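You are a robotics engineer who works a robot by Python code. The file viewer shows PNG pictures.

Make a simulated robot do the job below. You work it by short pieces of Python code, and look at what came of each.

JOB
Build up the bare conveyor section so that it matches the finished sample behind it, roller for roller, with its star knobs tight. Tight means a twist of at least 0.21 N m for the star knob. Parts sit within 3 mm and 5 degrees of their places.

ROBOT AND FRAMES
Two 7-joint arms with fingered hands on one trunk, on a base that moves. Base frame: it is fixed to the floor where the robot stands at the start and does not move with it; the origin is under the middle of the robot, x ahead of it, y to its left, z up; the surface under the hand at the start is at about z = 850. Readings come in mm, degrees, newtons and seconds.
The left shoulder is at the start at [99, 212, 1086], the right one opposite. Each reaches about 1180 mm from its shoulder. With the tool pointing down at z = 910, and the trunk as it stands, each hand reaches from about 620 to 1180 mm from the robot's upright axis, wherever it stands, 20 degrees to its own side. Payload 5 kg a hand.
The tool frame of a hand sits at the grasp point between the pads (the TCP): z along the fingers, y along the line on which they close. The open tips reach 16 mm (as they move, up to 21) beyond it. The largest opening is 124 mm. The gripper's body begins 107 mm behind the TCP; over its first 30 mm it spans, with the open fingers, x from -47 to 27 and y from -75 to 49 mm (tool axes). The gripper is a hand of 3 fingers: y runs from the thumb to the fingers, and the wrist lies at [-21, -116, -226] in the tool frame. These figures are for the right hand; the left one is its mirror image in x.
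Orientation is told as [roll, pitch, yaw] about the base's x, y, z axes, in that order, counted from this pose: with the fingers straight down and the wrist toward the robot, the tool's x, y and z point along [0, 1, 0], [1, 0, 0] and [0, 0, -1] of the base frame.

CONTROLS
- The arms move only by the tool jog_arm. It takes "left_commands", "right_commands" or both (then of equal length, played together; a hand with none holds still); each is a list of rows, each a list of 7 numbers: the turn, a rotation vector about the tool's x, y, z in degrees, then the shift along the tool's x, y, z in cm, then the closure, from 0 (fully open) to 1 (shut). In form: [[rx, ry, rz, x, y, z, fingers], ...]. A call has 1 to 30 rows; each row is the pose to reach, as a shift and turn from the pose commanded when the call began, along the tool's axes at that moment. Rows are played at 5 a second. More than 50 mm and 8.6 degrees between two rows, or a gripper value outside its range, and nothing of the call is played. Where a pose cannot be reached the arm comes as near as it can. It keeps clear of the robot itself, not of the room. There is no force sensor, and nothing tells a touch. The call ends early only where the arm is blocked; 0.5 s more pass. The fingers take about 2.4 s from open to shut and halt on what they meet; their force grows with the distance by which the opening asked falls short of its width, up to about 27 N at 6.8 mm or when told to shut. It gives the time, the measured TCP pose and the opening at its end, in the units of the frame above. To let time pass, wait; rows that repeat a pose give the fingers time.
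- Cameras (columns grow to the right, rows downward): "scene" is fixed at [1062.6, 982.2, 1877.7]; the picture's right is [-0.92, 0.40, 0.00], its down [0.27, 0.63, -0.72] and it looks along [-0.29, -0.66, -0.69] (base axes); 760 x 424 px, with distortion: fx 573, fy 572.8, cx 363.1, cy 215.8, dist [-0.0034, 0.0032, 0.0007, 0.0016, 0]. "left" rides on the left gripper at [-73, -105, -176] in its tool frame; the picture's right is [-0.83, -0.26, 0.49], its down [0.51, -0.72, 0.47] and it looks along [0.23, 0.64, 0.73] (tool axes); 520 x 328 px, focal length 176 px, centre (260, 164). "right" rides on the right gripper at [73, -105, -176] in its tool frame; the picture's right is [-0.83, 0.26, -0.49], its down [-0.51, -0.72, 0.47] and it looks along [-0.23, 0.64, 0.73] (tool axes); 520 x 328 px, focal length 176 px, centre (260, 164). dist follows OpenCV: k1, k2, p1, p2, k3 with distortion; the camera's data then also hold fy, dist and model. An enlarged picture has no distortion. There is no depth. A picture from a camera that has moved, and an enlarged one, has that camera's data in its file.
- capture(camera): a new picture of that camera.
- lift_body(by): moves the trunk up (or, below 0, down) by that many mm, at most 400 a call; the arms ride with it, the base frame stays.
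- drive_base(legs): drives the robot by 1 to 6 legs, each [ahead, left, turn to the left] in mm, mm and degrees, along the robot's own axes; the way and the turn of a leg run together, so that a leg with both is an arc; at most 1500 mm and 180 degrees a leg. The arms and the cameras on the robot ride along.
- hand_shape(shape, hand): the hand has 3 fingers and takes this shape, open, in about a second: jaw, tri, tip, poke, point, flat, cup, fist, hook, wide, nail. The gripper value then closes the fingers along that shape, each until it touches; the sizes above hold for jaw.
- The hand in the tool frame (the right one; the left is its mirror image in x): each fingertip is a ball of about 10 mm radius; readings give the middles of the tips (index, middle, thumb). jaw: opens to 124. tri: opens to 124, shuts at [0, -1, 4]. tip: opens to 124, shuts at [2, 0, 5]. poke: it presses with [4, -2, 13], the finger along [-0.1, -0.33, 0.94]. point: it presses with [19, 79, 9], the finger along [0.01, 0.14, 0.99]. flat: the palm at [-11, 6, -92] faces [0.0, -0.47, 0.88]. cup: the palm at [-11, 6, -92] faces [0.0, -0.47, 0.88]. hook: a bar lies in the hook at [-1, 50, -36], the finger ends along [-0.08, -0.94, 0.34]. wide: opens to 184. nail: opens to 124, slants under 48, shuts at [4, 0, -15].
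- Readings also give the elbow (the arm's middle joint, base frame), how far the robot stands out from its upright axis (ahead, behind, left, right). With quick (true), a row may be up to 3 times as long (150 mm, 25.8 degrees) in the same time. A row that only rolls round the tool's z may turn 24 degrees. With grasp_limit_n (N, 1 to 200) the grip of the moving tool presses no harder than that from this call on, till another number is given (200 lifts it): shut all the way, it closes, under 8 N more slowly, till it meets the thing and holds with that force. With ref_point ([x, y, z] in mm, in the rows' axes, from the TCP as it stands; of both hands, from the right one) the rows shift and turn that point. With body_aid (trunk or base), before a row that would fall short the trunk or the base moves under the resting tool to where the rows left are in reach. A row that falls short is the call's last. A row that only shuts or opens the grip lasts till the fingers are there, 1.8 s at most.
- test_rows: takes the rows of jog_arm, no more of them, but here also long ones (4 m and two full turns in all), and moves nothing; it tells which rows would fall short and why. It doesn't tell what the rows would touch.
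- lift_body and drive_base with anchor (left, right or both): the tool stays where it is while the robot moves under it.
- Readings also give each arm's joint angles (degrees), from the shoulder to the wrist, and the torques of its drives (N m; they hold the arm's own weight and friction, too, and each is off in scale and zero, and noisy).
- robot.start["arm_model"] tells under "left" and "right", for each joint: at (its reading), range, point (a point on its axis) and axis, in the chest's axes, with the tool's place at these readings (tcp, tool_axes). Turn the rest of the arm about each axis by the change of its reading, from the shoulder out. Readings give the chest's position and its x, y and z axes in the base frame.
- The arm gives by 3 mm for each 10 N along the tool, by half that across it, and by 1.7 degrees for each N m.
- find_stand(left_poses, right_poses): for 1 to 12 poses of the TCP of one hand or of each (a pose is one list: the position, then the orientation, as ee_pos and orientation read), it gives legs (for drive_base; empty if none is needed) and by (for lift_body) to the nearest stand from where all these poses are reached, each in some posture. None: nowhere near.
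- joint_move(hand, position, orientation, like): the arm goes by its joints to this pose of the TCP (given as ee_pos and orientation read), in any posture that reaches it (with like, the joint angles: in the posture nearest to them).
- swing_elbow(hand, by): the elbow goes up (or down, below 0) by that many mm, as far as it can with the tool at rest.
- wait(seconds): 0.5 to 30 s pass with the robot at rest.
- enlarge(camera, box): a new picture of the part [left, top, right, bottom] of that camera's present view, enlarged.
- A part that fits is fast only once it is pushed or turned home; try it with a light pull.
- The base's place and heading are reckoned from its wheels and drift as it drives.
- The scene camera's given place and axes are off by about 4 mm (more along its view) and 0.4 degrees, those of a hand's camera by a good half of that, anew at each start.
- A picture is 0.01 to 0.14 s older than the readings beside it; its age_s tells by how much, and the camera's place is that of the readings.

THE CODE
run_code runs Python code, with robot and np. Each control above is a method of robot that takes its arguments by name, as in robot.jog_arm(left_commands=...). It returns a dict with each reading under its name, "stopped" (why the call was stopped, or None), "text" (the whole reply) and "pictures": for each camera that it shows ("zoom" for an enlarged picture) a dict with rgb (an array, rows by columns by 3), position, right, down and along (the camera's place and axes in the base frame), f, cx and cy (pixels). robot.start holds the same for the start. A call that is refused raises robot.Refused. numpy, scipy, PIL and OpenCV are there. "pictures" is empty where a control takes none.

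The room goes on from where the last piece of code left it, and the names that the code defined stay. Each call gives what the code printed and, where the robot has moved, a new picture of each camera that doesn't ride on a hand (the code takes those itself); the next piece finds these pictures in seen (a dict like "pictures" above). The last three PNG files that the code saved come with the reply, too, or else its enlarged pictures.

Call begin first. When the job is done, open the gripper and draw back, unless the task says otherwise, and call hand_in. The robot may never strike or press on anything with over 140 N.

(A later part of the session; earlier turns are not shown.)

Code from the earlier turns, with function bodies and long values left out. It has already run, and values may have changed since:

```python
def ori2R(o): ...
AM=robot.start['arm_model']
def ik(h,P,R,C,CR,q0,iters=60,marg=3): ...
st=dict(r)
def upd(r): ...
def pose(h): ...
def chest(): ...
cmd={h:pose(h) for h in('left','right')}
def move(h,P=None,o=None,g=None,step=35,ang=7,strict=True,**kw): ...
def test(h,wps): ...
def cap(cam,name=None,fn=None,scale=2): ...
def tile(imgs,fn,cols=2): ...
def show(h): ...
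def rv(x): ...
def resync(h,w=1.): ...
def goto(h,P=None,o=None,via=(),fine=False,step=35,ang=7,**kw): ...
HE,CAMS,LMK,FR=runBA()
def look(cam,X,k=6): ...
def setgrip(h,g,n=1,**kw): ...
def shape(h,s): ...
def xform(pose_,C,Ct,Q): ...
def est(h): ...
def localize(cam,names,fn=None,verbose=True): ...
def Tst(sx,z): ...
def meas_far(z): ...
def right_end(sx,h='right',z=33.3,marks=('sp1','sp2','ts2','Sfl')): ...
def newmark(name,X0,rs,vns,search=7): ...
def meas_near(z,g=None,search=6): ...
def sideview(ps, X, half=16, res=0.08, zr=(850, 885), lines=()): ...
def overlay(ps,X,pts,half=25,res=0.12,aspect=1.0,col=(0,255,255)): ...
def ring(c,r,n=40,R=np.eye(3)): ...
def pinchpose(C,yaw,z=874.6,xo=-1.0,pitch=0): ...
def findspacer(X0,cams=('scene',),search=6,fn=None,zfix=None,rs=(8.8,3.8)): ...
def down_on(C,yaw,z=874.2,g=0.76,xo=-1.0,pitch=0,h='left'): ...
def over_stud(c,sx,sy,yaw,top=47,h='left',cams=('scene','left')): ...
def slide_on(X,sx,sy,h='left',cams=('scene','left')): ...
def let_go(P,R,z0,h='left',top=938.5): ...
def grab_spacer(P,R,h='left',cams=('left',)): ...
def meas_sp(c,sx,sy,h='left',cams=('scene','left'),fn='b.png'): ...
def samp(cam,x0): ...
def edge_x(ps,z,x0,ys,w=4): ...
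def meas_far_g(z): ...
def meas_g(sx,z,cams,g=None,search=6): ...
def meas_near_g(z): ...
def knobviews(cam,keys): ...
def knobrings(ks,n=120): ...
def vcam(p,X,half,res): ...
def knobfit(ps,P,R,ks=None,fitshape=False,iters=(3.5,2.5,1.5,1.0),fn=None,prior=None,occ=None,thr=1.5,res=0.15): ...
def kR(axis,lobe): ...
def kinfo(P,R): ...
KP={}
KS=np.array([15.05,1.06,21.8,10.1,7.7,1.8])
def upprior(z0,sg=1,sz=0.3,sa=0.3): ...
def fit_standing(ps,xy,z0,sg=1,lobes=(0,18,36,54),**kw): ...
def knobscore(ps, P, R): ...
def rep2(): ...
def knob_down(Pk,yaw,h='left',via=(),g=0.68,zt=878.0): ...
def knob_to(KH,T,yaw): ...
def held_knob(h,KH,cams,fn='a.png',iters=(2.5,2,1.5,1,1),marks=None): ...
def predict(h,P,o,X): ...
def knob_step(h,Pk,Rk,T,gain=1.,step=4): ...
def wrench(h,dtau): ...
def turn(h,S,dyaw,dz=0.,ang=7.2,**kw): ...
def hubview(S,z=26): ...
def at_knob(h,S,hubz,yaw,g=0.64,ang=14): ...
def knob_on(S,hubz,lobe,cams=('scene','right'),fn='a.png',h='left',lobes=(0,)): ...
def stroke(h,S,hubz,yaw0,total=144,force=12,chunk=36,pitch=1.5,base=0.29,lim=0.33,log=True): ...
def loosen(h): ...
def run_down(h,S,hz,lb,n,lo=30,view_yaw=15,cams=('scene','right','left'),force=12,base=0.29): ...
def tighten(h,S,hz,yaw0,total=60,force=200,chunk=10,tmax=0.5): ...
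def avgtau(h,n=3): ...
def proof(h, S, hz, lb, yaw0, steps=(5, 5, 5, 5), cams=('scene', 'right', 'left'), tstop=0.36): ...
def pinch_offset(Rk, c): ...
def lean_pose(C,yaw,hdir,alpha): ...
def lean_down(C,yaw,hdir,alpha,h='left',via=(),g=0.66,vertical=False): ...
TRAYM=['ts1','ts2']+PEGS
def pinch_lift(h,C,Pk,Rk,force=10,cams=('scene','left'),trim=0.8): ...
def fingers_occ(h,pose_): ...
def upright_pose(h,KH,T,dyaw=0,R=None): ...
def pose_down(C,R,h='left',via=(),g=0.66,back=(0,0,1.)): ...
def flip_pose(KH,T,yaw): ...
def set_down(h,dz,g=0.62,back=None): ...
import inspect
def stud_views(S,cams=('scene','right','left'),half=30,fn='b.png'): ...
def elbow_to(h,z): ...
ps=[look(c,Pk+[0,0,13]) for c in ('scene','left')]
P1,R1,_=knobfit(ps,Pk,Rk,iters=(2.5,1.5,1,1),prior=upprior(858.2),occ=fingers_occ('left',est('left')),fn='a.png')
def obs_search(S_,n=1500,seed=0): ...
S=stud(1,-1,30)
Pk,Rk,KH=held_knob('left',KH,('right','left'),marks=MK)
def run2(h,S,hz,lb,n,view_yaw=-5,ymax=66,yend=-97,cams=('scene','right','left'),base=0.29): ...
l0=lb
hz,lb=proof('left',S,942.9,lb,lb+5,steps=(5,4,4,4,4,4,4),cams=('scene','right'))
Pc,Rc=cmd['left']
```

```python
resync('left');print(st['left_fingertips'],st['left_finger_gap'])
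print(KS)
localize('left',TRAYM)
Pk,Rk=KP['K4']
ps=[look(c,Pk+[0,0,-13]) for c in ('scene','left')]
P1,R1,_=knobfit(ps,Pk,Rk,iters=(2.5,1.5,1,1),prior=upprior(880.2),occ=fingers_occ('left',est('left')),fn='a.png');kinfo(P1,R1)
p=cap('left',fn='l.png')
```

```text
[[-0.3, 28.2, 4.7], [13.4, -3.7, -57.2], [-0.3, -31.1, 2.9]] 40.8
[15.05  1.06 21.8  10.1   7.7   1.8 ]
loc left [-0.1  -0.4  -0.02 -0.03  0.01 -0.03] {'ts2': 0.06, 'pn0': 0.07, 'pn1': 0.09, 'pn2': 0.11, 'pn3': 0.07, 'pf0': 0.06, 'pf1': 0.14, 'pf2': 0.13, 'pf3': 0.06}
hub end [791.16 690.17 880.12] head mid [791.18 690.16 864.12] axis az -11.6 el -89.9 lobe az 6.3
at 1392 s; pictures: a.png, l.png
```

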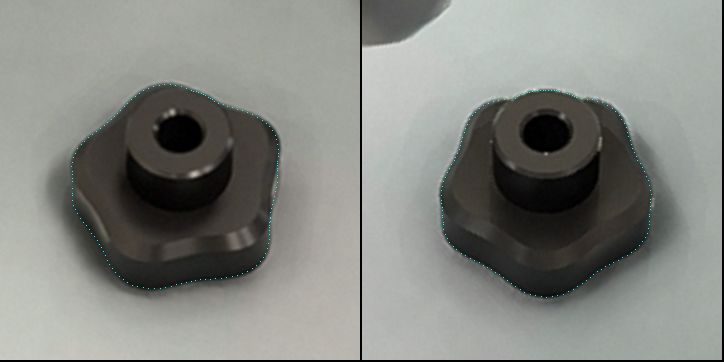

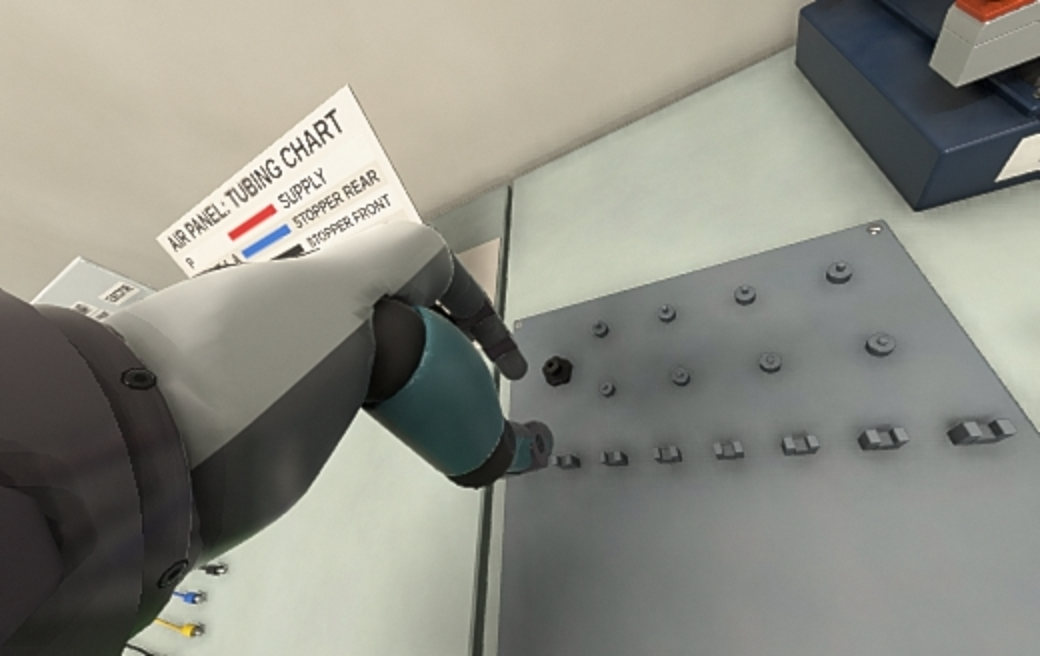

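```python
KP['K4']=(P1,R1);Pk,Rk=KP['K4']
yaw=60.3;c=np.array([np.cos(np.radians(yaw)),np.sin(np.radians(yaw)),0])
u=pinch_offset(Rk,c);print('u',u)
C_,CR=chest();rg=np.array(AM['left']['range']);q0=np.array(st['left_joint angles'])
def hd(az):return np.array([np.cos(np.radians(az)),np.sin(np.radians(az)),0])
def chk(P,R,q):
    q,ok=ik('left',P,R,C_,CR,q);t,Rm=HE['left'];print(ok,q.round(),'margin',np.minimum(q-rg[:,0],rg[:,1]-q).min().round(),'cam',(P+R@t).round(),'wrist',(P+R@[21,-116,-226]).round());return q
Cc=np.array([Pk[0],Pk[1],867.6])
for a in(35,45,50,55):
    print('start',a,end=' ');q1=chk(*lean_pose(Cc,yaw,hd(yaw+90),a),q0)
for y2 in(-10,10,30,50):
  for a in(40,48):
    print('end',y2,a,end=' ');chk(*lean_pose(np.array([620,680,874.]),y2,hd(y2-90),a),q0)
  print('start2',y2,end=' ');chk(*lean_pose(np.array([620,680,874.]),y2,hd(y2+90),50),q0)
```

```text
[(-5, -8, -8), (-4, -4, -4), (-3, 0, 0), (-2, 3, 3), (-1, 8, 8), (0, 11, 11), (1, 14, 14), (2, 17, 17), (3, 20, 20), (4, 23, 23), (5, 24, 24)]
u [ 0.87 -0.5   0.  ]
start 35 True [106.  62. -74.  94.  39. -63. 113.] margin 50.0 cam [ 699.  619. 1057.] wrist [ 603.  664. 1044.]
start 45 True [102.  65. -72.  96.  33. -54. 123.] margin 48.0 cam [ 671.  635. 1046.] wrist [ 579.  678. 1015.]
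start 50 True [ 99.  66. -71.  97.  28. -50. 128.] margin 44.0 cam [ 657.  643. 1038.] wrist [568. 684. 999.]
start 55 True [ 96.  67. -69.  98.  23. -46. 135.] margin 37.0 cam [ 645.  650. 1030.] wrist [559. 689. 982.]
end -10 40 True [118.  69. -89. 117.  33. -79.  32.] margin 27.0 cam [485. 530. 967.] wrist [ 483.  571. 1065.]
end -10 48 True [119.  67. -93. 119.  26. -84.  31.] margin 25.0 cam [483. 519. 942.] wrist [ 479.  546. 1045.]
start2 -10 True [ 96.  76. -67.  83. 139. -52.  -9.] margin 25.0 cam [ 530.  790. 1045.] wrist [ 539.  888. 1005.]
end 10 40 True [121.  61. -91. 112.  35. -96.  45.] margin 19.0 cam [544. 493. 967.] wrist [ 529.  531. 1065.]
end 10 48 True [ 122.   59.  -95.  111.   30. -101.   43.] margin 14.0 cam [546. 482. 942.] wrist [ 533.  506. 1045.]
start2 10 True [ 96.  84. -72.  98. 126. -29.  15.] margin 38.0 cam [ 498.  753. 1045.] wrist [ 473.  848. 1005.]
end 30 40 True [ 122.   55.  -92.  103.   40. -110.   58.] margin 5.0 cam [612. 478. 967.] wrist [ 585.  508. 1065.]
end 30 48 True [ 127.   51. -102.  101.   41. -112.   57.] margin 3.0 cam [618. 469. 942.] wrist [ 598.  486. 1045.]
start2 30 True [ 97.  88. -75. 110.  66. -20.  84.] margin 34.0 cam [ 481.  707. 1045.] wrist [ 424.  787. 1005.]
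end 50 40 True [ 136.   47. -112.   92.   59. -112.   76.] margin 3.0 cam [682. 488. 967.] wrist [ 646.  507. 1065.]
end 50 48 True [ 141.   41. -123.   89.   64. -111.   74.] margin 4.0 cam [690. 481. 942.] wrist [ 665.  491. 1045.]
start2 50 True [ 97.  87. -76. 119.  27. -40. 132.] margin 25.0 cam [ 480.  657. 1045.] wrist [ 399.  714. 1005.]
at 1392 s; pictures: none, as the robot has not moved
```

```python
Cc=np.array([Pk[0],Pk[1],868.0])+3*hd(150.3)
P,R=lean_pose(Cc,60.3,hd(150.3),50)
P,R=pose_down(Cc,R,g=0.68);show('left')
ps=[look(c,Pk+[0,0,-13]) for c in ('scene','left')]
P1,R1,_=knobfit(ps,Pk,Rk,iters=(2.5,1.5,1,1),prior=upprior(880.2),occ=fingers_occ('left',est('left')),fn='a.png');kinfo(P1,R1)
Pt,Rt=est('left');print('tips',np.array(st['left_fingertips'])@Rt.T+Pt)
stud_views(Cc,('scene','left'),half=55)
```

```text
left P [784.64 692.8  905.7 ] ori [-50.2   0.1  60.3] gap 40.7 q [100.1, 66.9, -68.5, 98.4, 31.1, -52.1, 125.6] elbow [ 161.72  874.86 1040.4 ] t 1396.4
loc left [-0.34 -0.31 -0.32  0.01  0.05 -0.05] {'pn2': 0.06, 'pn3': 0.06, 'pf1': 0.15, 'pf2': 0.15, 'pf3': 0.05}
contact in tool [0.56 0.61 6.32] 40.9 [[-0.3, 28.2, 4.7], [13.4, -3.7, -57.2], [-2.3, -30.1, 2.8]]
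left P [784.79 694.36 872.4 ] ori [-50.1  -0.2  60.3] gap 40.9 q [98.8, 66.5, -70.4, 97.5, 27.9, -50.1, 128.5] elbow [ 162.64  869.11 1030.  ] t 1398.4
hub end [791.07 690.16 880.19] head mid [791.08 690.14 864.19] axis az -54.2 el -89.9 lobe az 6.4
tips [[801.65 715.94 869.8 ]
 [736.92 716.1  898.91]
 [772.54 665.41 872.35]]
at 1398 s; pictures: scene, a.png, b.png
```

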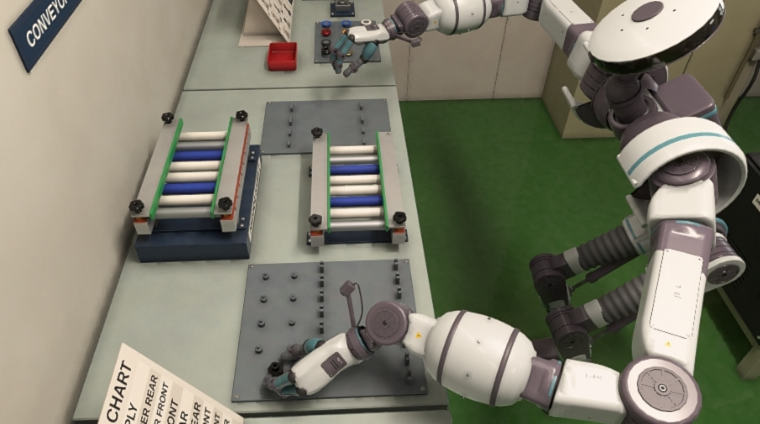

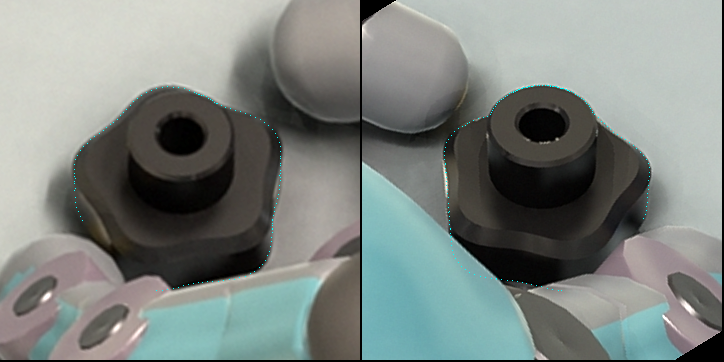

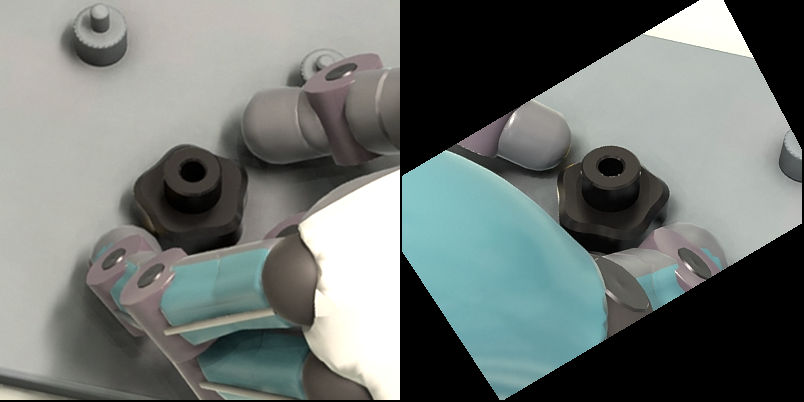

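```python
t0=avgtau('left',2);Pt,Rt=est('left');e=Cc-(Pt+Rt@[-1,0,4.2]);print(e)
Pc,Rc=cmd['left'];move('left',Pc+e+[0,0,-0.5],Rc,step=2)
print('force',wrench('left',avgtau('left',2)-t0))
localize('left',TRAYM);Pt,Rt=est('left');print(Cc-(Pt+Rt@[-1,0,4.2]));print('tips',np.array(st['left_fingertips'])@Rt.T+Pt)
stud_views(Cc,('scene','left'),half=40)
```

```text
[ 0.88 -0.62 -3.01]
force [ 0.01  0.22 -5.16  0.06  0.01 -0.07]
loc left [-0.07 -0.4  -0.06  0.    0.02 -0.05] {'pn2': 0.11, 'pn3': 0.09, 'pf1': 0.16, 'pf2': 0.13, 'pf3': 0.04}
[ 0.88  0.45 -2.54]
tips [[801.6  715.72 869.71]
 [736.78 715.98 898.59]
 [771.3  665.89 870.7 ]]
at 1400 s; pictures: scene, b.png
```

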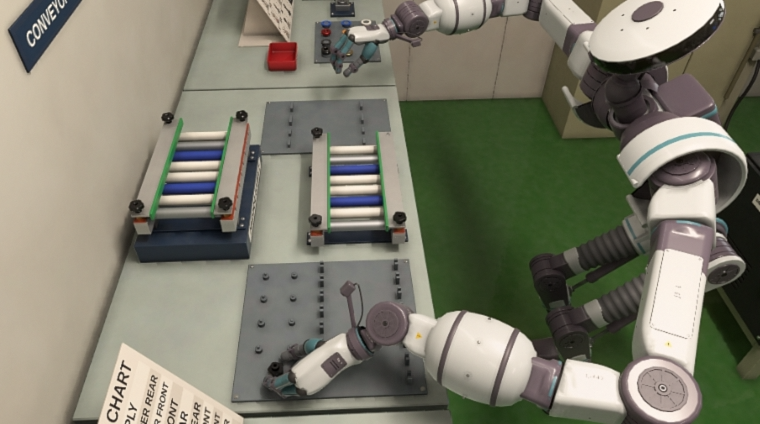

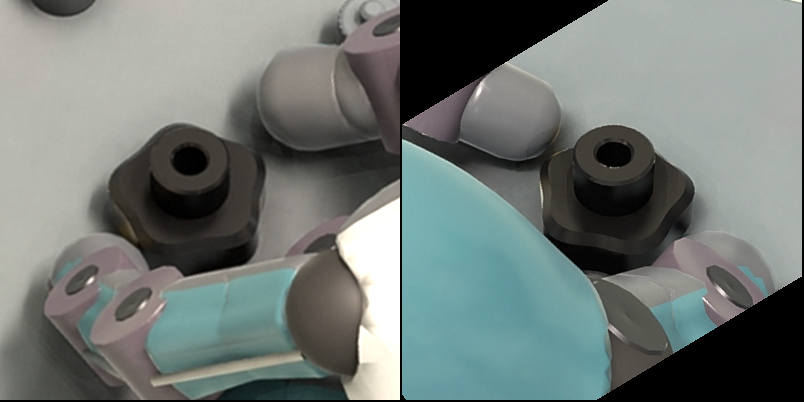

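```python
Pc,Rc=cmd['left'];move('left',Pc+[0.3,0.6,2.5],Rc,step=2)
Pk,Rk=P1,R1
setgrip('left',1,1,grasp_limit_n=10);setgrip('left',1,2);print(st['left_finger_gap'],st['left_fingertips'])
localize('left',TRAYM,verbose=False);Pt,Rt=est('left');KH=(Rt.T@(Pk-Pt),Rt.T@Rk);print('tips',np.array(st['left_fingertips'])@Rt.T+Pt)
Pc,Rc=cmd['left'];move('left',Pc+[0,0,10],Rc,step=4);print(st['left_finger_gap'],st['left_fingertips'])
Pk2,Rk2,KH=held_knob('left',KH,('scene','left'),marks=TRAYM,iters=(3.5,3,2,1.5,1));kinfo(Pk2,Rk2)
stud_views(Cc+[0,0,10],('scene','left'),half=40)
```

```text
29.3 [[-1.8, 21.9, 4.9], [12.1, -4.1, -66.7], [-2.8, -25.1, 3.3]]
tips [[800.39 710.29 869.88]
 [731.99 719.38 905.02]
 [776.52 669.79 871.53]]
27.0 [[-2.2, 19.7, 4.2], [13.0, -3.6, -68.4], [-2.2, -23.5, 2.3]]
hub [789.84 684.98 883.26] tilt [5.43 7.16] in tool [-8.65 -5.66  2.59] [42.58  8.49]
hub end [789.84 684.98 883.26] head mid [791.35 686.98 867.46] axis az 52.8 el -81.0 lobe az 6.1
at 1404 s; pictures: scene, a.png, b.png
```

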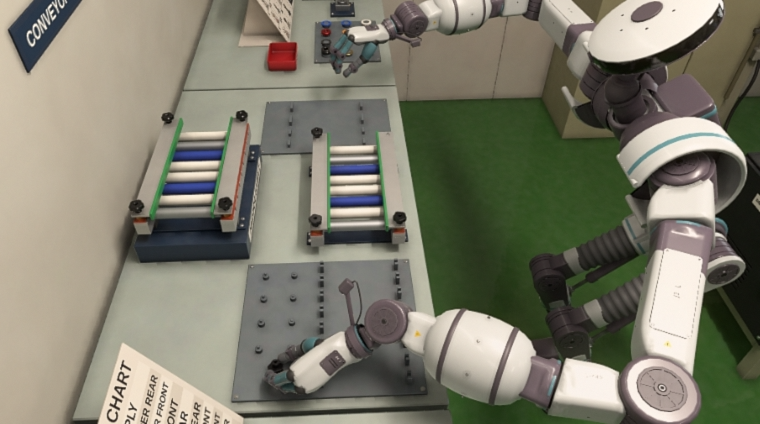

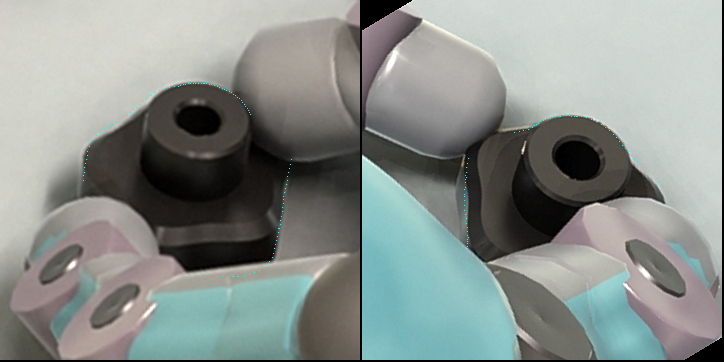

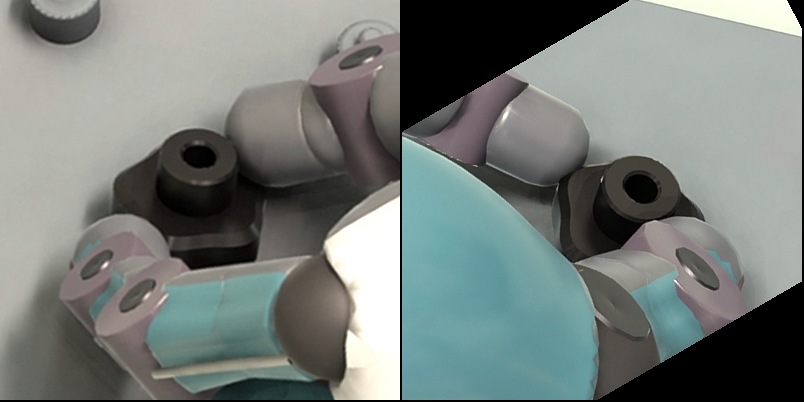

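```python
Pc,Rc=cmd['left'];move('left',Pc+[0,0,-6],Rc,step=2,tol=9)
setgrip('left',0.68,2,tol=9);Pc,Rc=cmd['left'];move('left',Pc+[0,0,30],Rc,step=8,tol=9)
localize('left',TRAYM)
ps=[look(c,Pk+[0,0,-13]) for c in ('scene','left')]
P1,R1,_=knobfit(ps,Pk+[-1,-2,0],Rk,iters=(4,3,2.5,1.5,1,1),prior=upprior(880.2),occ=fingers_occ('left',est('left')),fn='a.png');kinfo(P1,R1)
Pt,Rt=est('left');tp=np.array(st['left_fingertips'])@Rt.T+Pt
p=look('right',tp[0],6);q=look('scene',tp.mean(0),6)
tile([vcam(q,tp.mean(0),70,0.25)['rgb']],'b.png',1)
```

```text
loc left [-0.77  0.87 -0.37  0.06  0.07  0.  ] {'pn2': 0.08, 'pn3': 0.13, 'pf1': 0.1, 'pf2': 0.11, 'pf3': 0.08}
hub end [793.01 688.04 880.35] head mid [793.02 688.03 864.35] axis az -48.2 el -90.0 lobe az 5.0
at 1408 s; pictures: scene, a.png, b.png
```

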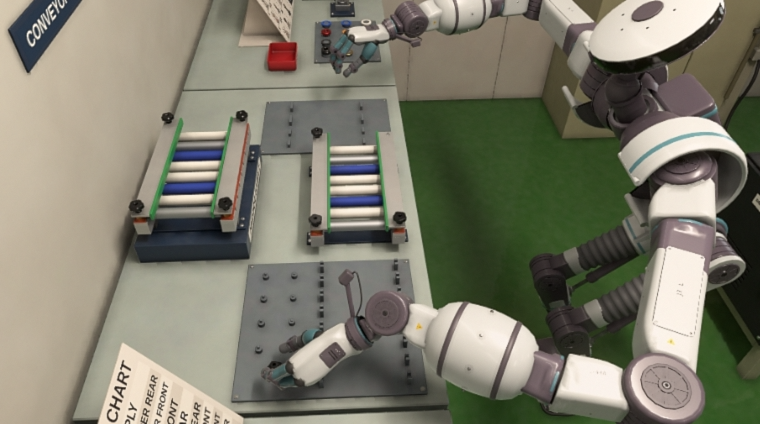

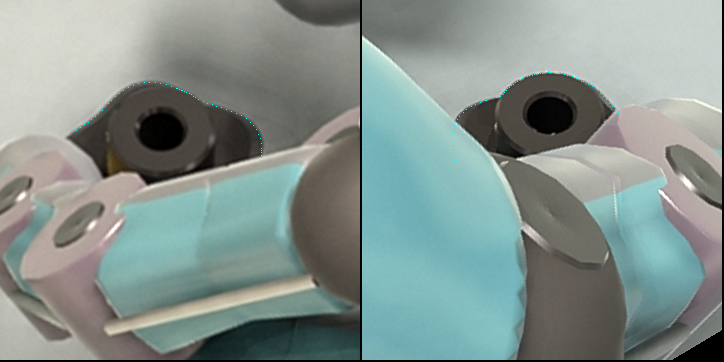

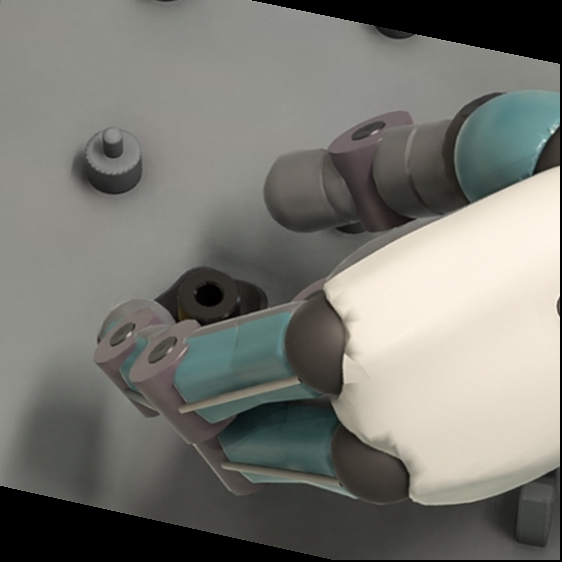

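```python
KP['K4']=(P1,R1);Pk,Rk=KP['K4'];yaw=59.0
Cc=np.array([Pk[0],Pk[1],868.0])+3*hd(yaw+90)
P,R=lean_pose(Cc,yaw,hd(yaw+90),38)
R=rv(hd(yaw-90)*2.5)@R   # raises the +y (index) side, lowers the thumb
print('y axis',R[:,1])
P=Cc-R@[-1.3,-1.0,4.0]
goto('left',P+[0,0,30],R,fine=True);localize('left',TRAYM,verbose=False);resync('left')
ps=[look(c,Pk+[0,0,-13]) for c in ('scene','left')]
move('left',P+[0,0,5],R,step=8);localize('left',TRAYM,verbose=False);resync('left',0.8)
t0=avgtau('left',2)
def tips():
    localize('left',TRAYM,verbose=False);Pt,Rt=est('left');return (np.array(st['left_fingertips'])@Rt.T+Pt)[[0,2]]
for dz in(2.5,0.5,-1,-2.5):
    move('left',P+[0,0,dz],R,step=2);f=wrench('left',avgtau('left',2)-t0)[:3];print(dz,f,tips().ravel())
    if f[2]<-4:break
ps=[look(c,Pk+[0,0,-13]) for c in ('scene','left')]
P1,R1,_=knobfit(ps,Pk,Rk,iters=(2.5,1.5,1,1),prior=upprior(880.2),occ=fingers_occ('left',est('left')),fn='a.png');kinfo(P1,R1)
stud_views(Cc,('scene','left'),half=45)
```

```text
y axis [0.51 0.86 0.04]
2.5 [ 1.14  0.34 -5.53] [805.16 716.11 873.84 772.63 664.31 871.69]
hub end [793.12 688.03 880.24] head mid [793.13 688.01 864.24] axis az -67.8 el -89.9 lobe az 4.9
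at 1413 s; pictures: scene, a.png, b.png
```

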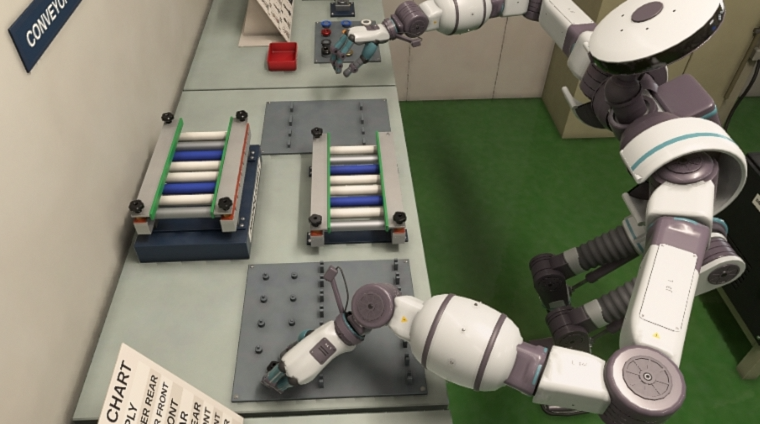

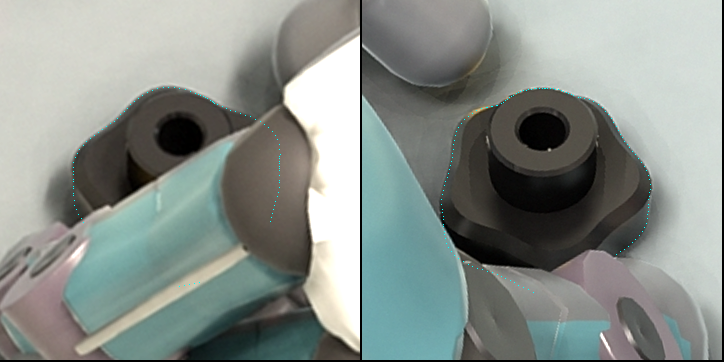

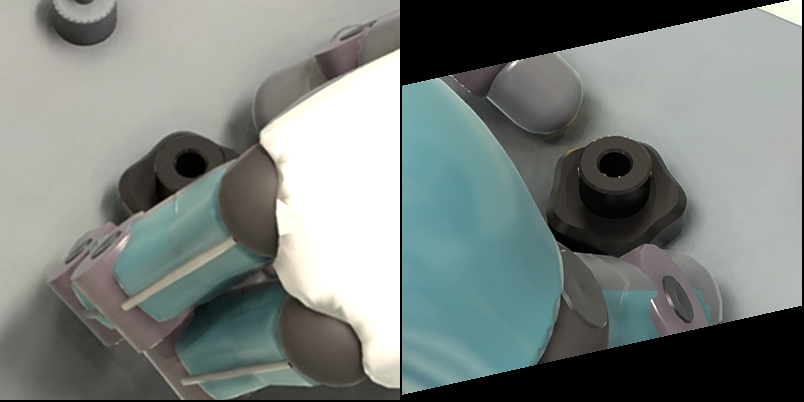

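```python
for dz in(0.5,-1,-2.5,-4,-5.5):
    move('left',P+[0,0,dz],R,step=2,tol=9);f=wrench('left',avgtau('left',2)-t0)[:3];tp=tips();print(dz,f,pose('left')[0],tp.ravel())
    if f[2]<-12 or tp[:,2].max()<868:break
stud_views(Cc,('scene','left'),half=45)
```

```text
0.5 [ 1.59  0.97 -7.79] [786.29 690.44 876.1 ] [805.9  715.31 874.07 773.11 663.8  871.53]
-1 [  2.13   1.99 -10.41] [785.97 689.89 875.6 ] [805.71 714.71 873.32 772.91 663.96 872.2 ]
-2.5 [  1.06   1.53 -11.24] [785.9  690.08 875.9 ] [805.66 714.75 873.51 774.06 664.48 871.66]
STOPPED None err 9.864795215072464 0.6650562297292084
left P [786.01 690.33 875.9 ] ori [-38.5  -2.2  58.7] gap 42.0 q [104.9, 63.7, -73.2, 95.0, 35.7, -58.9, 114.7] elbow [ 191.85  855.8  1041.6 ] t 1417.2
Traceback (most recent call last):
  File "code170", line 2, in <module>
    move('left',P+[0,0,dz],R,step=2,tol=9);f=wrench('left',avgtau('left',2)-t0)[:3];tp=tips();print(dz,f,pose('left')[0],tp.ravel())
    ~~~~^^^^^^^^^^^^^^^^^^^^^^^^^^^^^^^^^^
  File "code8", line 50, in move
    return play(h,path(h,[(P,o,g)],step,ang),strict,**kw)
  File "code14", line 14, in play
    if strict: raise Stop(r['stopped'])
               ^^^^^^^^^^^^^^^^^^^^^^^^
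Stop: None
at 1417 s; pictures: scene, 4335_zoom.png, 4336_zoom.png, 4337_zoom.png
```

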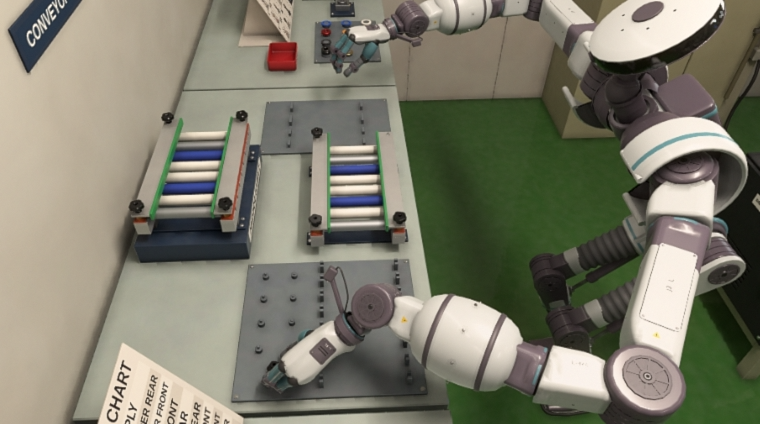

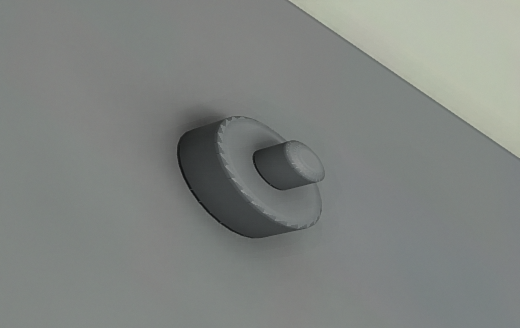

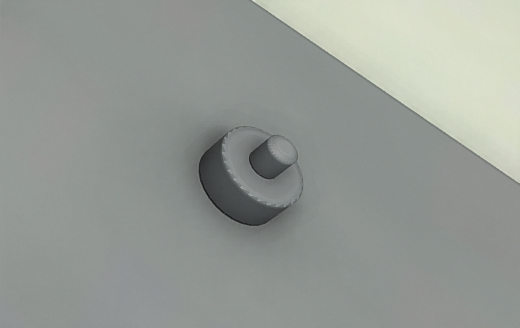

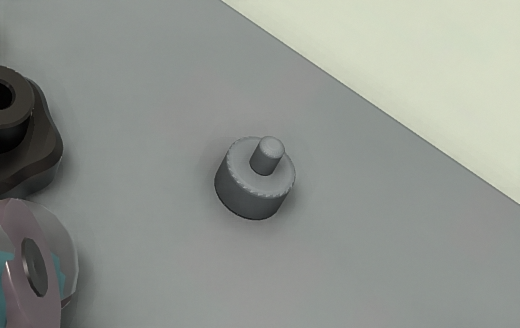

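```python
Pc,Rc=cmd['left'];move('left',Pc+[0,0,40],Rc,step=8,tol=15);resync('left');show('left')
Pk,Rk=P1,R1;KP['K4']=(P1,R1)
Cc=np.array([Pk[0],Pk[1],878.5])
P,R=lean_pose(Cc,yaw,hd(yaw+90),47);R=rv(hd(yaw-90)*1.2)@R
setgrip('left',0.78,2);print(st['left_finger_gap'],st['left_fingertips'])
TIPC=np.array([-1.6,-1.2,4.0]);P=Cc-R@TIPC
goto('left',P+[0,0,25],R,fine=True);localize('left',TRAYM,verbose=False);resync('left')
move('left',P+[0,0,4],R,step=7);localize('left',TRAYM,verbose=False);resync('left',0.8);move('left',P,R)
print(tips(),st['left_fingertips'],st['left_finger_gap'])
ps=[look(c,Pk+[0,0,-13]) for c in ('scene','left')]
P1,R1,_=knobfit(ps,Pk,Rk,iters=(2.5,1.5,1,1),prior=upprior(880.2),occ=fingers_occ('left',est('left')),fn='a.png');kinfo(P1,R1)
stud_views(Cc,('scene','left'),half=35)
```

```text
left P [787.62 692.02 904.1 ] ori [-37.8  -2.9  58.7] gap 42.5 q [106.4, 63.8, -71.6, 95.7, 37.0, -61.7, 112.2] elbow [ 193.64  858.95 1050.9 ] t 1418.7
29.1 [[-2.1, 23.1, 5.5], [13.3, -4.3, -56.5], [0.2, -23.8, 3.8]]
[[806.78 707.4  877.01]
 [779.65 668.17 876.7 ]] [[-2.1, 23.1, 5.5], [13.3, -4.3, -56.5], [-0.2, -24.5, 3.1]] 28.5
hub end [793.14 687.91 879.98] head mid [793.16 687.9  863.98] axis az -47.3 el -89.9 lobe az 6.2
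at 1425 s; pictures: scene, a.png, b.png
```

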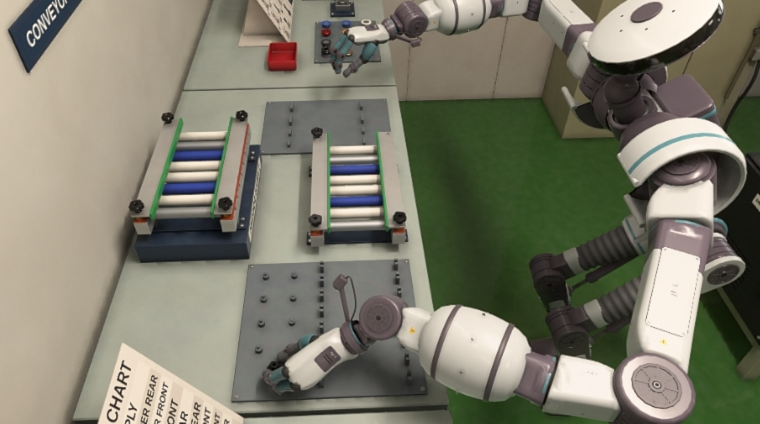

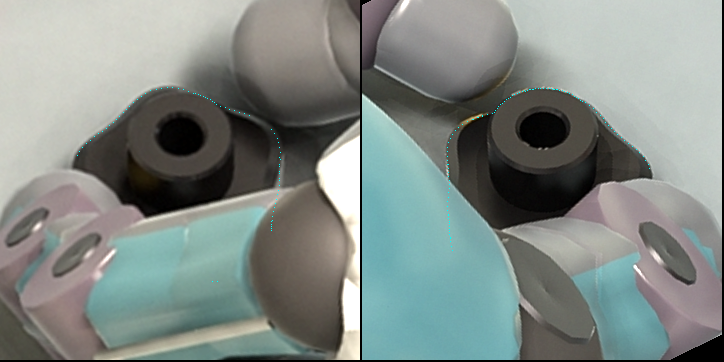

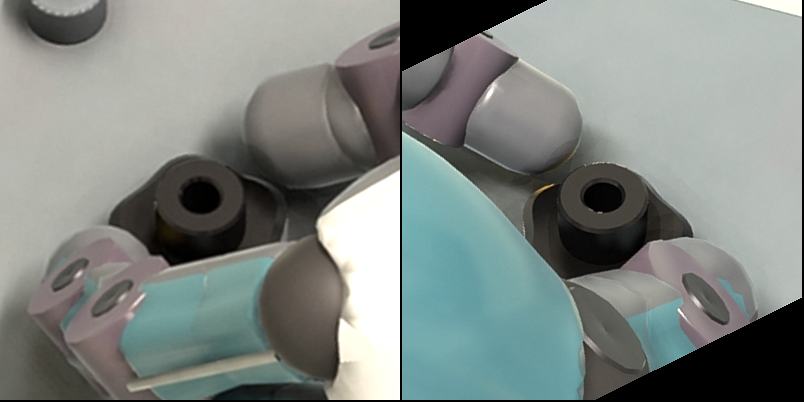

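```python
Pk,Rk=P1,R1
Pc,Rc=cmd['left'];move('left',Pc+[0,0,1.2],Rc)
setgrip('left',1,1,grasp_limit_n=10);setgrip('left',1,2);print(st['left_finger_gap'],st['left_fingertips'],tips())
Pt,Rt=est('left');KH=(Rt.T@(Pk-Pt),Rt.T@Rk);print(KH[0])
Pc,Rc=cmd['left'];move('left',Pc+[0,0,8],Rc,step=1.5);print(st['left_finger_gap'],st['left_fingertips'],tips())
Pk2,Rk2,KH=held_knob('left',KH,('scene','left'),marks=TRAYM,iters=(3.5,3,2,1.5,1),fn='b.png');kinfo(Pk2,Rk2)
upd(robot.wait(seconds=2));print(st['left_finger_gap'])
Pk2,Rk2,KH=held_knob('left',KH,('scene','left'),marks=TRAYM,iters=(2,1.5,1));kinfo(Pk2,Rk2)
```

```text
16.7 [[-3.1, 15.4, 5.9], [12.9, -4.3, -65.7], [-1.1, -18.2, 3.4]] [[803.3  700.16 878.76]
 [783.25 673.01 878.63]]
[-2.48 -0.32  3.2 ]
16.8 [[-3.1, 15.4, 5.9], [12.5, -3.7, -67.3], [-0.3, -17.9, 2.8]] [[803.83 701.37 886.91]
 [783.09 674.99 886.57]]
hub [793.46 688.61 887.69] tilt [-1.21 -0.2 ] in tool [-2.24 -0.87  3.54] [42.41 -1.5 ]
hub end [793.46 688.61 887.69] head mid [793.12 688.55 871.7 ] axis az -170.5 el -88.8 lobe az 11.2
16.8
hub [793.59 688.52 888.06] tilt [-0.71  0.37] in tool [-2.27 -1.04  3.3 ] [42.34 -0.77]
hub end [793.59 688.52 888.06] head mid [793.4  688.62 872.06] axis az 152.3 el -89.2 lobe az 12.4
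at 1430 s; pictures: scene, b.png, a.png
```

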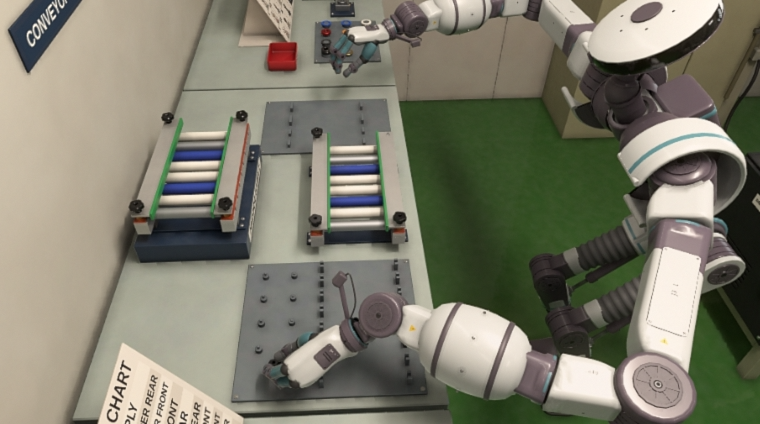

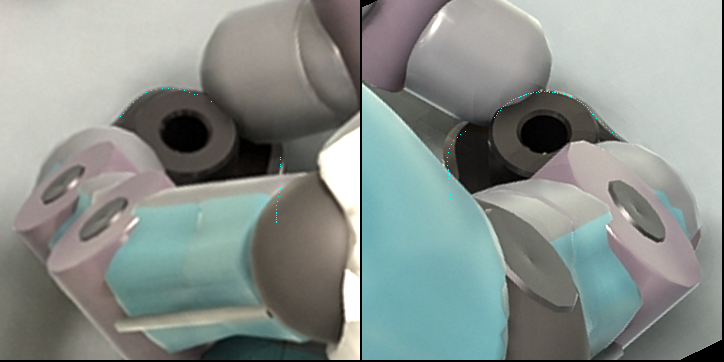

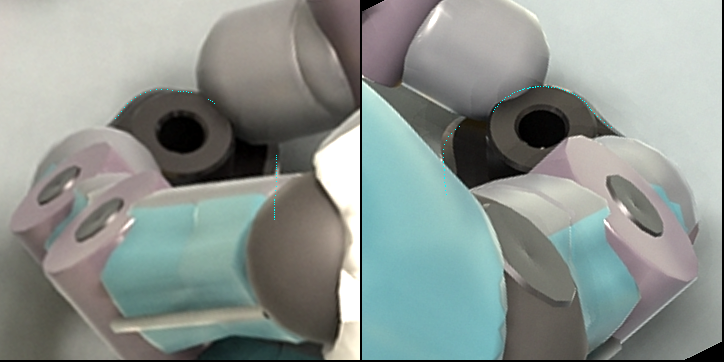

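```python
y2=-5
def side_pose(KH,T,y2,el=3.):
    best=None
    for a in np.arange(25,65,0.25):
        _,R=lean_pose(np.zeros(3),y2,hd(y2-90),a);z=R@KH[1][:,2];e=abs(np.degrees(np.arcsin(z[2]))-el)
        if best is None or e<best[0]:best=(e,a,R)
    R=best[2];print('lean',best[1]);return np.array(T,float)-R@KH[0],R
Pe,Re=side_pose(KH,[620,665,900],y2)
Pc,Rc=cmd['left'];move('left',[Pc[0],Pc[1],928],Rc,step=10)
Rm=ori2R([0,0,25])
test('left',[([705,680,932],Rm),(Pe+[0,0,20],Re),(Pe+[0,0,-28],Re)])
goto('left',Pe,Re,via=[([705,680,932],Rm),(Pe+[0,0,20],Re)],step=20,ang=6);show('left');print(st['left_fingertips'])
Pk2,Rk2,KH=held_knob('left',KH,('scene','left'),marks=TRAYM,iters=(3.5,3,2,1.5,1));kinfo(Pk2,Rk2);print(tips())
```

```text
lean 45.25
every row is in reach
left fingertips at the last pose, as now bent (base frame): [[832.0, 392.0, 871.0], [798.0, 364.0, 933.0], [803.0, 407.0, 875.0]]
left P [622.42 667.81 903.6 ] ori [45.3 -0.1 -4.9] gap 15.6 q [121.7, 64.5, -91.1, 117.3, 31.0, -89.4, 33.8] elbow [ 197.89  861.54 1101.8 ] t 1436.0
[[-3.1, 15.4, 5.9], [13.4, -2.6, -68.1], [-0.8, -17.5, 2.7]]
hub [620.49 667.52 899.04] tilt [ 6.51 56.92] in tool [-2.54 -1.    2.91] [39.94  1.58]
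hub end [620.49 667.52 899.04] head mid [622.3  683.41 898.92] axis az 83.5 el -0.4 lobe az 65.0
[[636.98 667.83 896.56]
 [604.14 670.01 900.41]]
at 1436 s; pictures: scene, a.png
```

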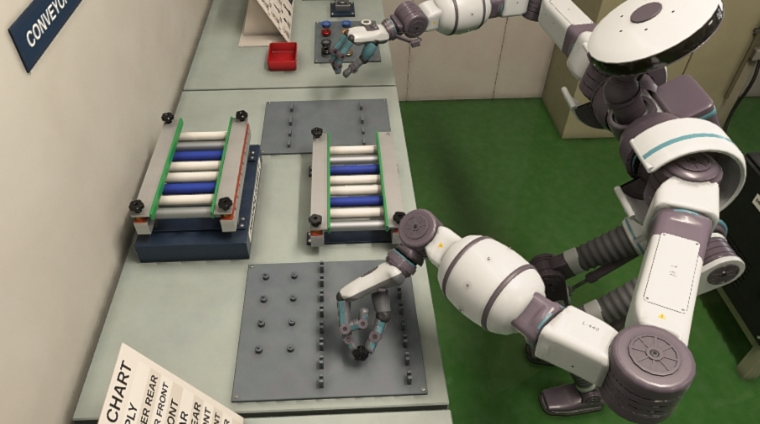

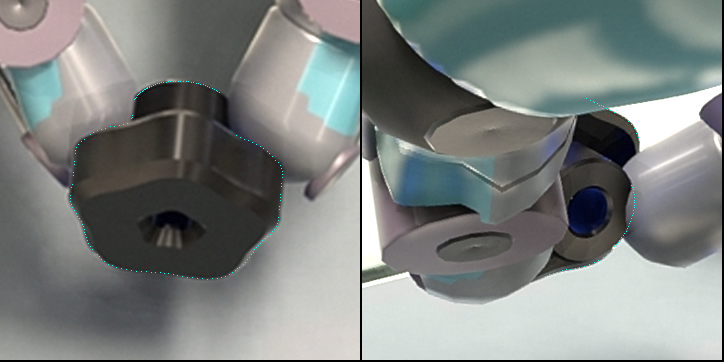

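```python
def valley_off(Rk):
    a=Rk[:,2];d=np.array([0,0,-1.]);d-=a*(a@d);th=np.degrees(np.arctan2(d@Rk[:,1],d@Rk[:,0]));return (th-36+36)%72-36
print('valley off',valley_off(Rk2))
ax=Rk2[:,2];yv=cmd['left'][1][:,1]
sg=np.sign(np.cross(ax,yv)[2])
for r_ in(0,3,5):print(r_,valley_off(rv(ax*sg*r_)@Rk2))
Q=rv(np.cross(ax,[0,0,1.])*1.8)@rv(ax*sg*3.5);print('axis',Q@ax)
Hm=Pk2+Rk2@[0,0,16]
P,R=xform(cmd['left'],Hm,np.array([Hm[0],Hm[1],877.5]),Q);move('left',P,R,step=5)
Pk2,Rk2,KH=held_knob('left',KH,('scene','left'),marks=TRAYM,iters=(2.5,2,1.5,1),fn='b.png');kinfo(Pk2,Rk2);print(tips(),valley_off(Rk2))
low=(np.r_[knobrings(KS)[0].reshape(-1,3)]@Rk2.T+Pk2)[:,2].min();print('lowest',low)
```

```text
valley off 5.180577667885672
0 5.180577667885672
3 8.180577667885665
5 10.180577667885665
axis [0.11 0.99 0.02]
hub [620.82 666.28 878.1 ] tilt [ 6.31 56.92] in tool [-2.02 -0.68  3.7 ] [39.89  1.62]
hub end [620.82 666.28 878.1 ] head mid [622.59 682.18 878.55] axis az 83.7 el 1.6 lobe az 67.3
[[636.98 665.82 876.84]
 [603.95 667.8  878.67]] 8.770041096960647
lowest 863.4055378627021
at 1437 s; pictures: scene, b.png
```

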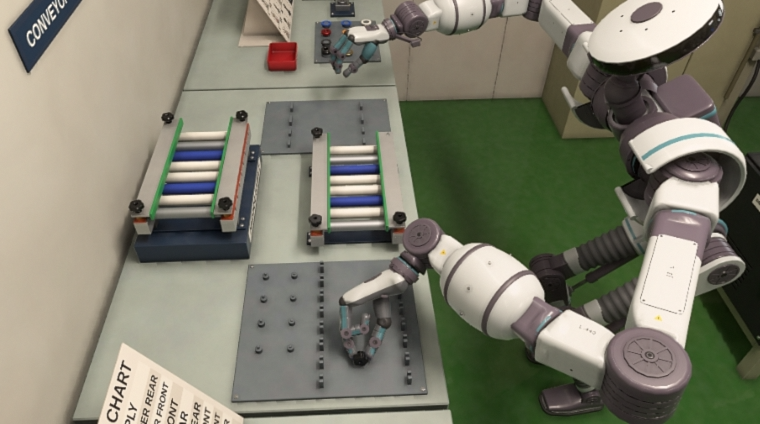

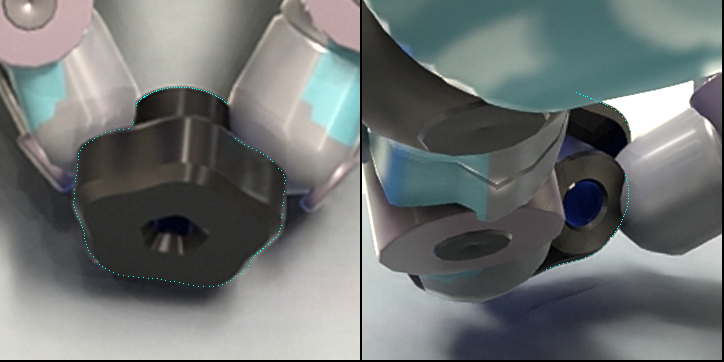

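```python
Pc,Rc=cmd['left'];move('left',Pc+[0,0,-5.2],Rc,step=1.5)
Pk2,Rk2,KH=held_knob('left',KH,('scene','left'),marks=TRAYM,iters=(2,1.5,1),fn='b.png');kinfo(Pk2,Rk2)
low=(np.r_[knobrings(KS)[0].reshape(-1,3)]@Rk2.T+Pk2)[:,2].min();print('lowest',low,tips())
if low>858.8:
    Pc,Rc=cmd['left'];move('left',Pc+[0,0,858.2-low],Rc,step=1.5)
    Pk2,Rk2,KH=held_knob('left',KH,('scene','left'),marks=TRAYM,iters=(2,1.5,1),fn='b.png');kinfo(Pk2,Rk2)
    low=(np.r_[knobrings(KS)[0].reshape(-1,3)]@Rk2.T+Pk2)[:,2].min();print('lowest',low,tips())
if low<859.3:
    setgrip('left',0.84,1,tol=9);setgrip('left',0.78,1,tol=9);setgrip('left',0.66,1,tol=9)
    Pc,Rc=cmd['left'];move('left',Pc-Rc[:,2]*35,Rc,step=6,tol=10);Pc,Rc=cmd['left'];move('left',Pc+[0,0,40],Rc,tol=10)
    localize('left',TRAYM);ps=[look(c,Pk2+Rk2@[0,0,13]) for c in ('scene','left')]
    P1,R1,_=knobfit(ps,Pk2,Rk2,iters=(5,3.5,2.5,1.5,1,1),occ=fingers_occ('left',est('left')),fn='a.png');kinfo(P1,R1);print(valley_off(R1))
```

```text
hub [620.87 666.29 874.73] tilt [ 5.74 56.98] in tool [-1.92 -0.35  3.04] [40.01  0.96]
hub end [620.87 666.29 874.73] head mid [622.47 682.21 875.22] axis az 84.2 el 1.7 lobe az 68.1
lowest 860.1653125483343 [[636.77 666.27 872.92]
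 [603.75 668.3  874.74]]
hub [621.18 665.04 872.7 ] tilt [ 6.01 56.78] in tool [-1.71 -0.49  2.15] [42.16  1.38]
hub end [621.18 665.04 872.7 ] head mid [622.86 680.9  874.04] axis az 84.0 el 4.8 lobe az 71.4
lowest 859.0078120464037 [[637.37 665.45 870.14]
 [605.05 668.59 871.93]]
loc left [ 0.26 -0.4   0.37 -0.01  0.01 -0.04] {'pn1': 0.35, 'pn2': 0.39, 'pn3': 0.45, 'pf1': 0.09, 'pf2': 0.28, 'pf3': 0.25}
hub end [622.3  668.23 873.98] head mid [625.09 683.99 873.89] axis az 80.0 el -0.3 lobe az 61.5
-0.37871420572666636
at 1445 s; pictures: scene, b.png, a.png
```

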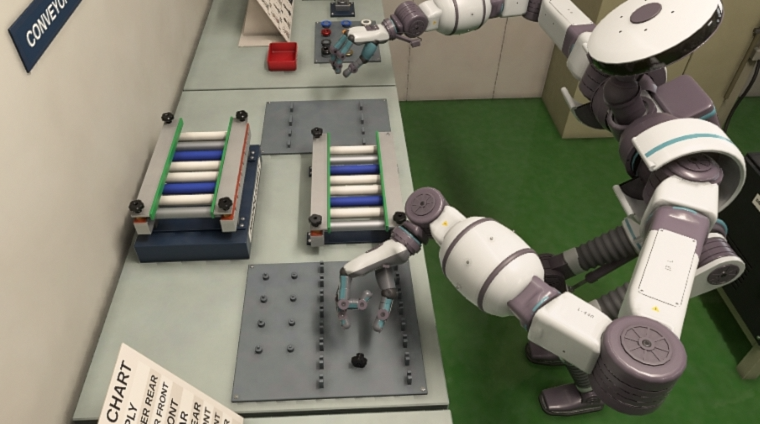

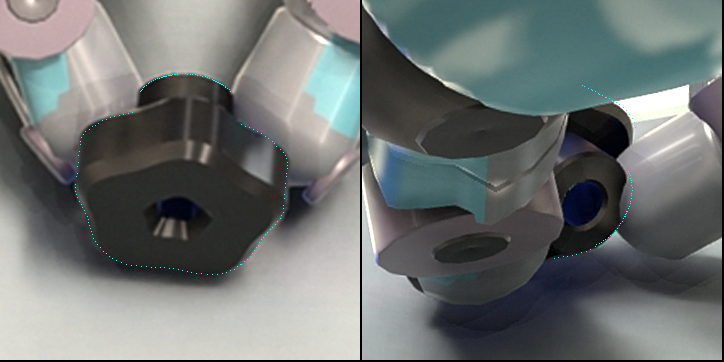

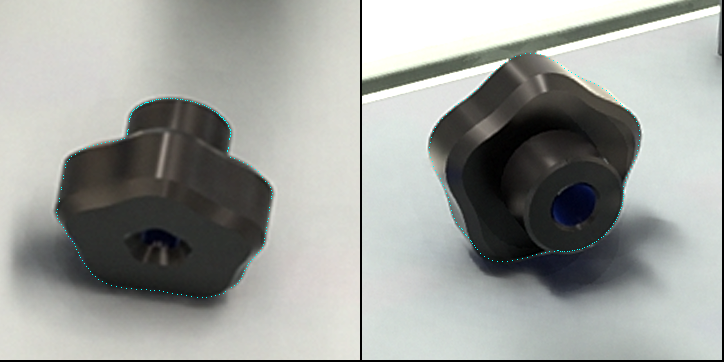

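```python
KP['K4']=(P1,R1);Pk,Rk=KP['K4']
yaw=-10.0;u=pinch_offset(Rk,hd(yaw))
Cc=Pk+Rk@[0,0,16]+u*2.8;print(Cc)
P,R=lean_pose(Cc,yaw,hd(yaw+90),47)
Rm=ori2R([0,0,yaw])
test('left',[([625,670,965],Rm),(P+[0,0,70],R),(P,R)])
goto('left',[625,670,965],Rm)
P,R=pose_down(Cc,R,g=0.66);show('left')
ps=[look(c,Pk+Rk@[0,0,13]) for c in ('scene','left')]
P1,R1,_=knobfit(ps,Pk,Rk,iters=(2.5,1.5,1,1),occ=fingers_occ('left',est('left')),fn='a.png');kinfo(P1,R1);print(tips())
```

```text
[(-5, -24, -24), (-4, -23, -23), (-3, -20, -21), (-2, -18, -17), (-1, -14, -15), (0, -11, -11), (1, -8, -7), (2, -4, -4), (3, 0, 0), (4, 4, 3), (5, 8, 7)]
[625.09 684.01 876.69]
every row is in reach
left fingertips at the last pose, as now bent (base frame): [[856.0, 399.0, 876.0], [854.0, 464.0, 908.0], [803.0, 433.0, 876.0]]
left P [626.04 689.34 912.2 ] ori [-46.8   0.   -9.8] gap 39.1 q [103.5, 76.1, -71.8, 83.7, 135.1, -53.4, -5.2] elbow [  98.88  901.83 1076.  ] t 1450.1
loc left [-0.12 -0.36  0.91 -0.04  0.02 -0.07] {'ts1': 0.46, 'ts2': 0.19, 'pn0': 0.16, 'pn1': 0.29, 'pn2': 0.41, 'pn3': 0.43, 'pf0': 0.23, 'pf1': 0.14, 'pf2': 0.2, 'pf3': 0.07}
contact in tool [-1.22  0.86  2.82] 39.1 [[-1.4, 31.2, 5.4], [13.3, -3.9, -57.7], [0.3, -32.0, 3.9]]
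left P [624.87 688.78 876.9 ] ori [-47.2  -0.1 -10.3] gap 39.1 q [102.4, 75.6, -74.5, 82.7, 138.4, -51.6, -9.6] elbow [ 101.55  898.79 1067.5 ] t 1451.8
hub end [622.34 668.22 873.75] head mid [625.13 683.98 873.65] axis az 80.0 el -0.4 lobe az 61.5
[[654.57 676.55 875.13]
 [592.81 690.17 874.77]]
at 1452 s; pictures: scene, a.png
```

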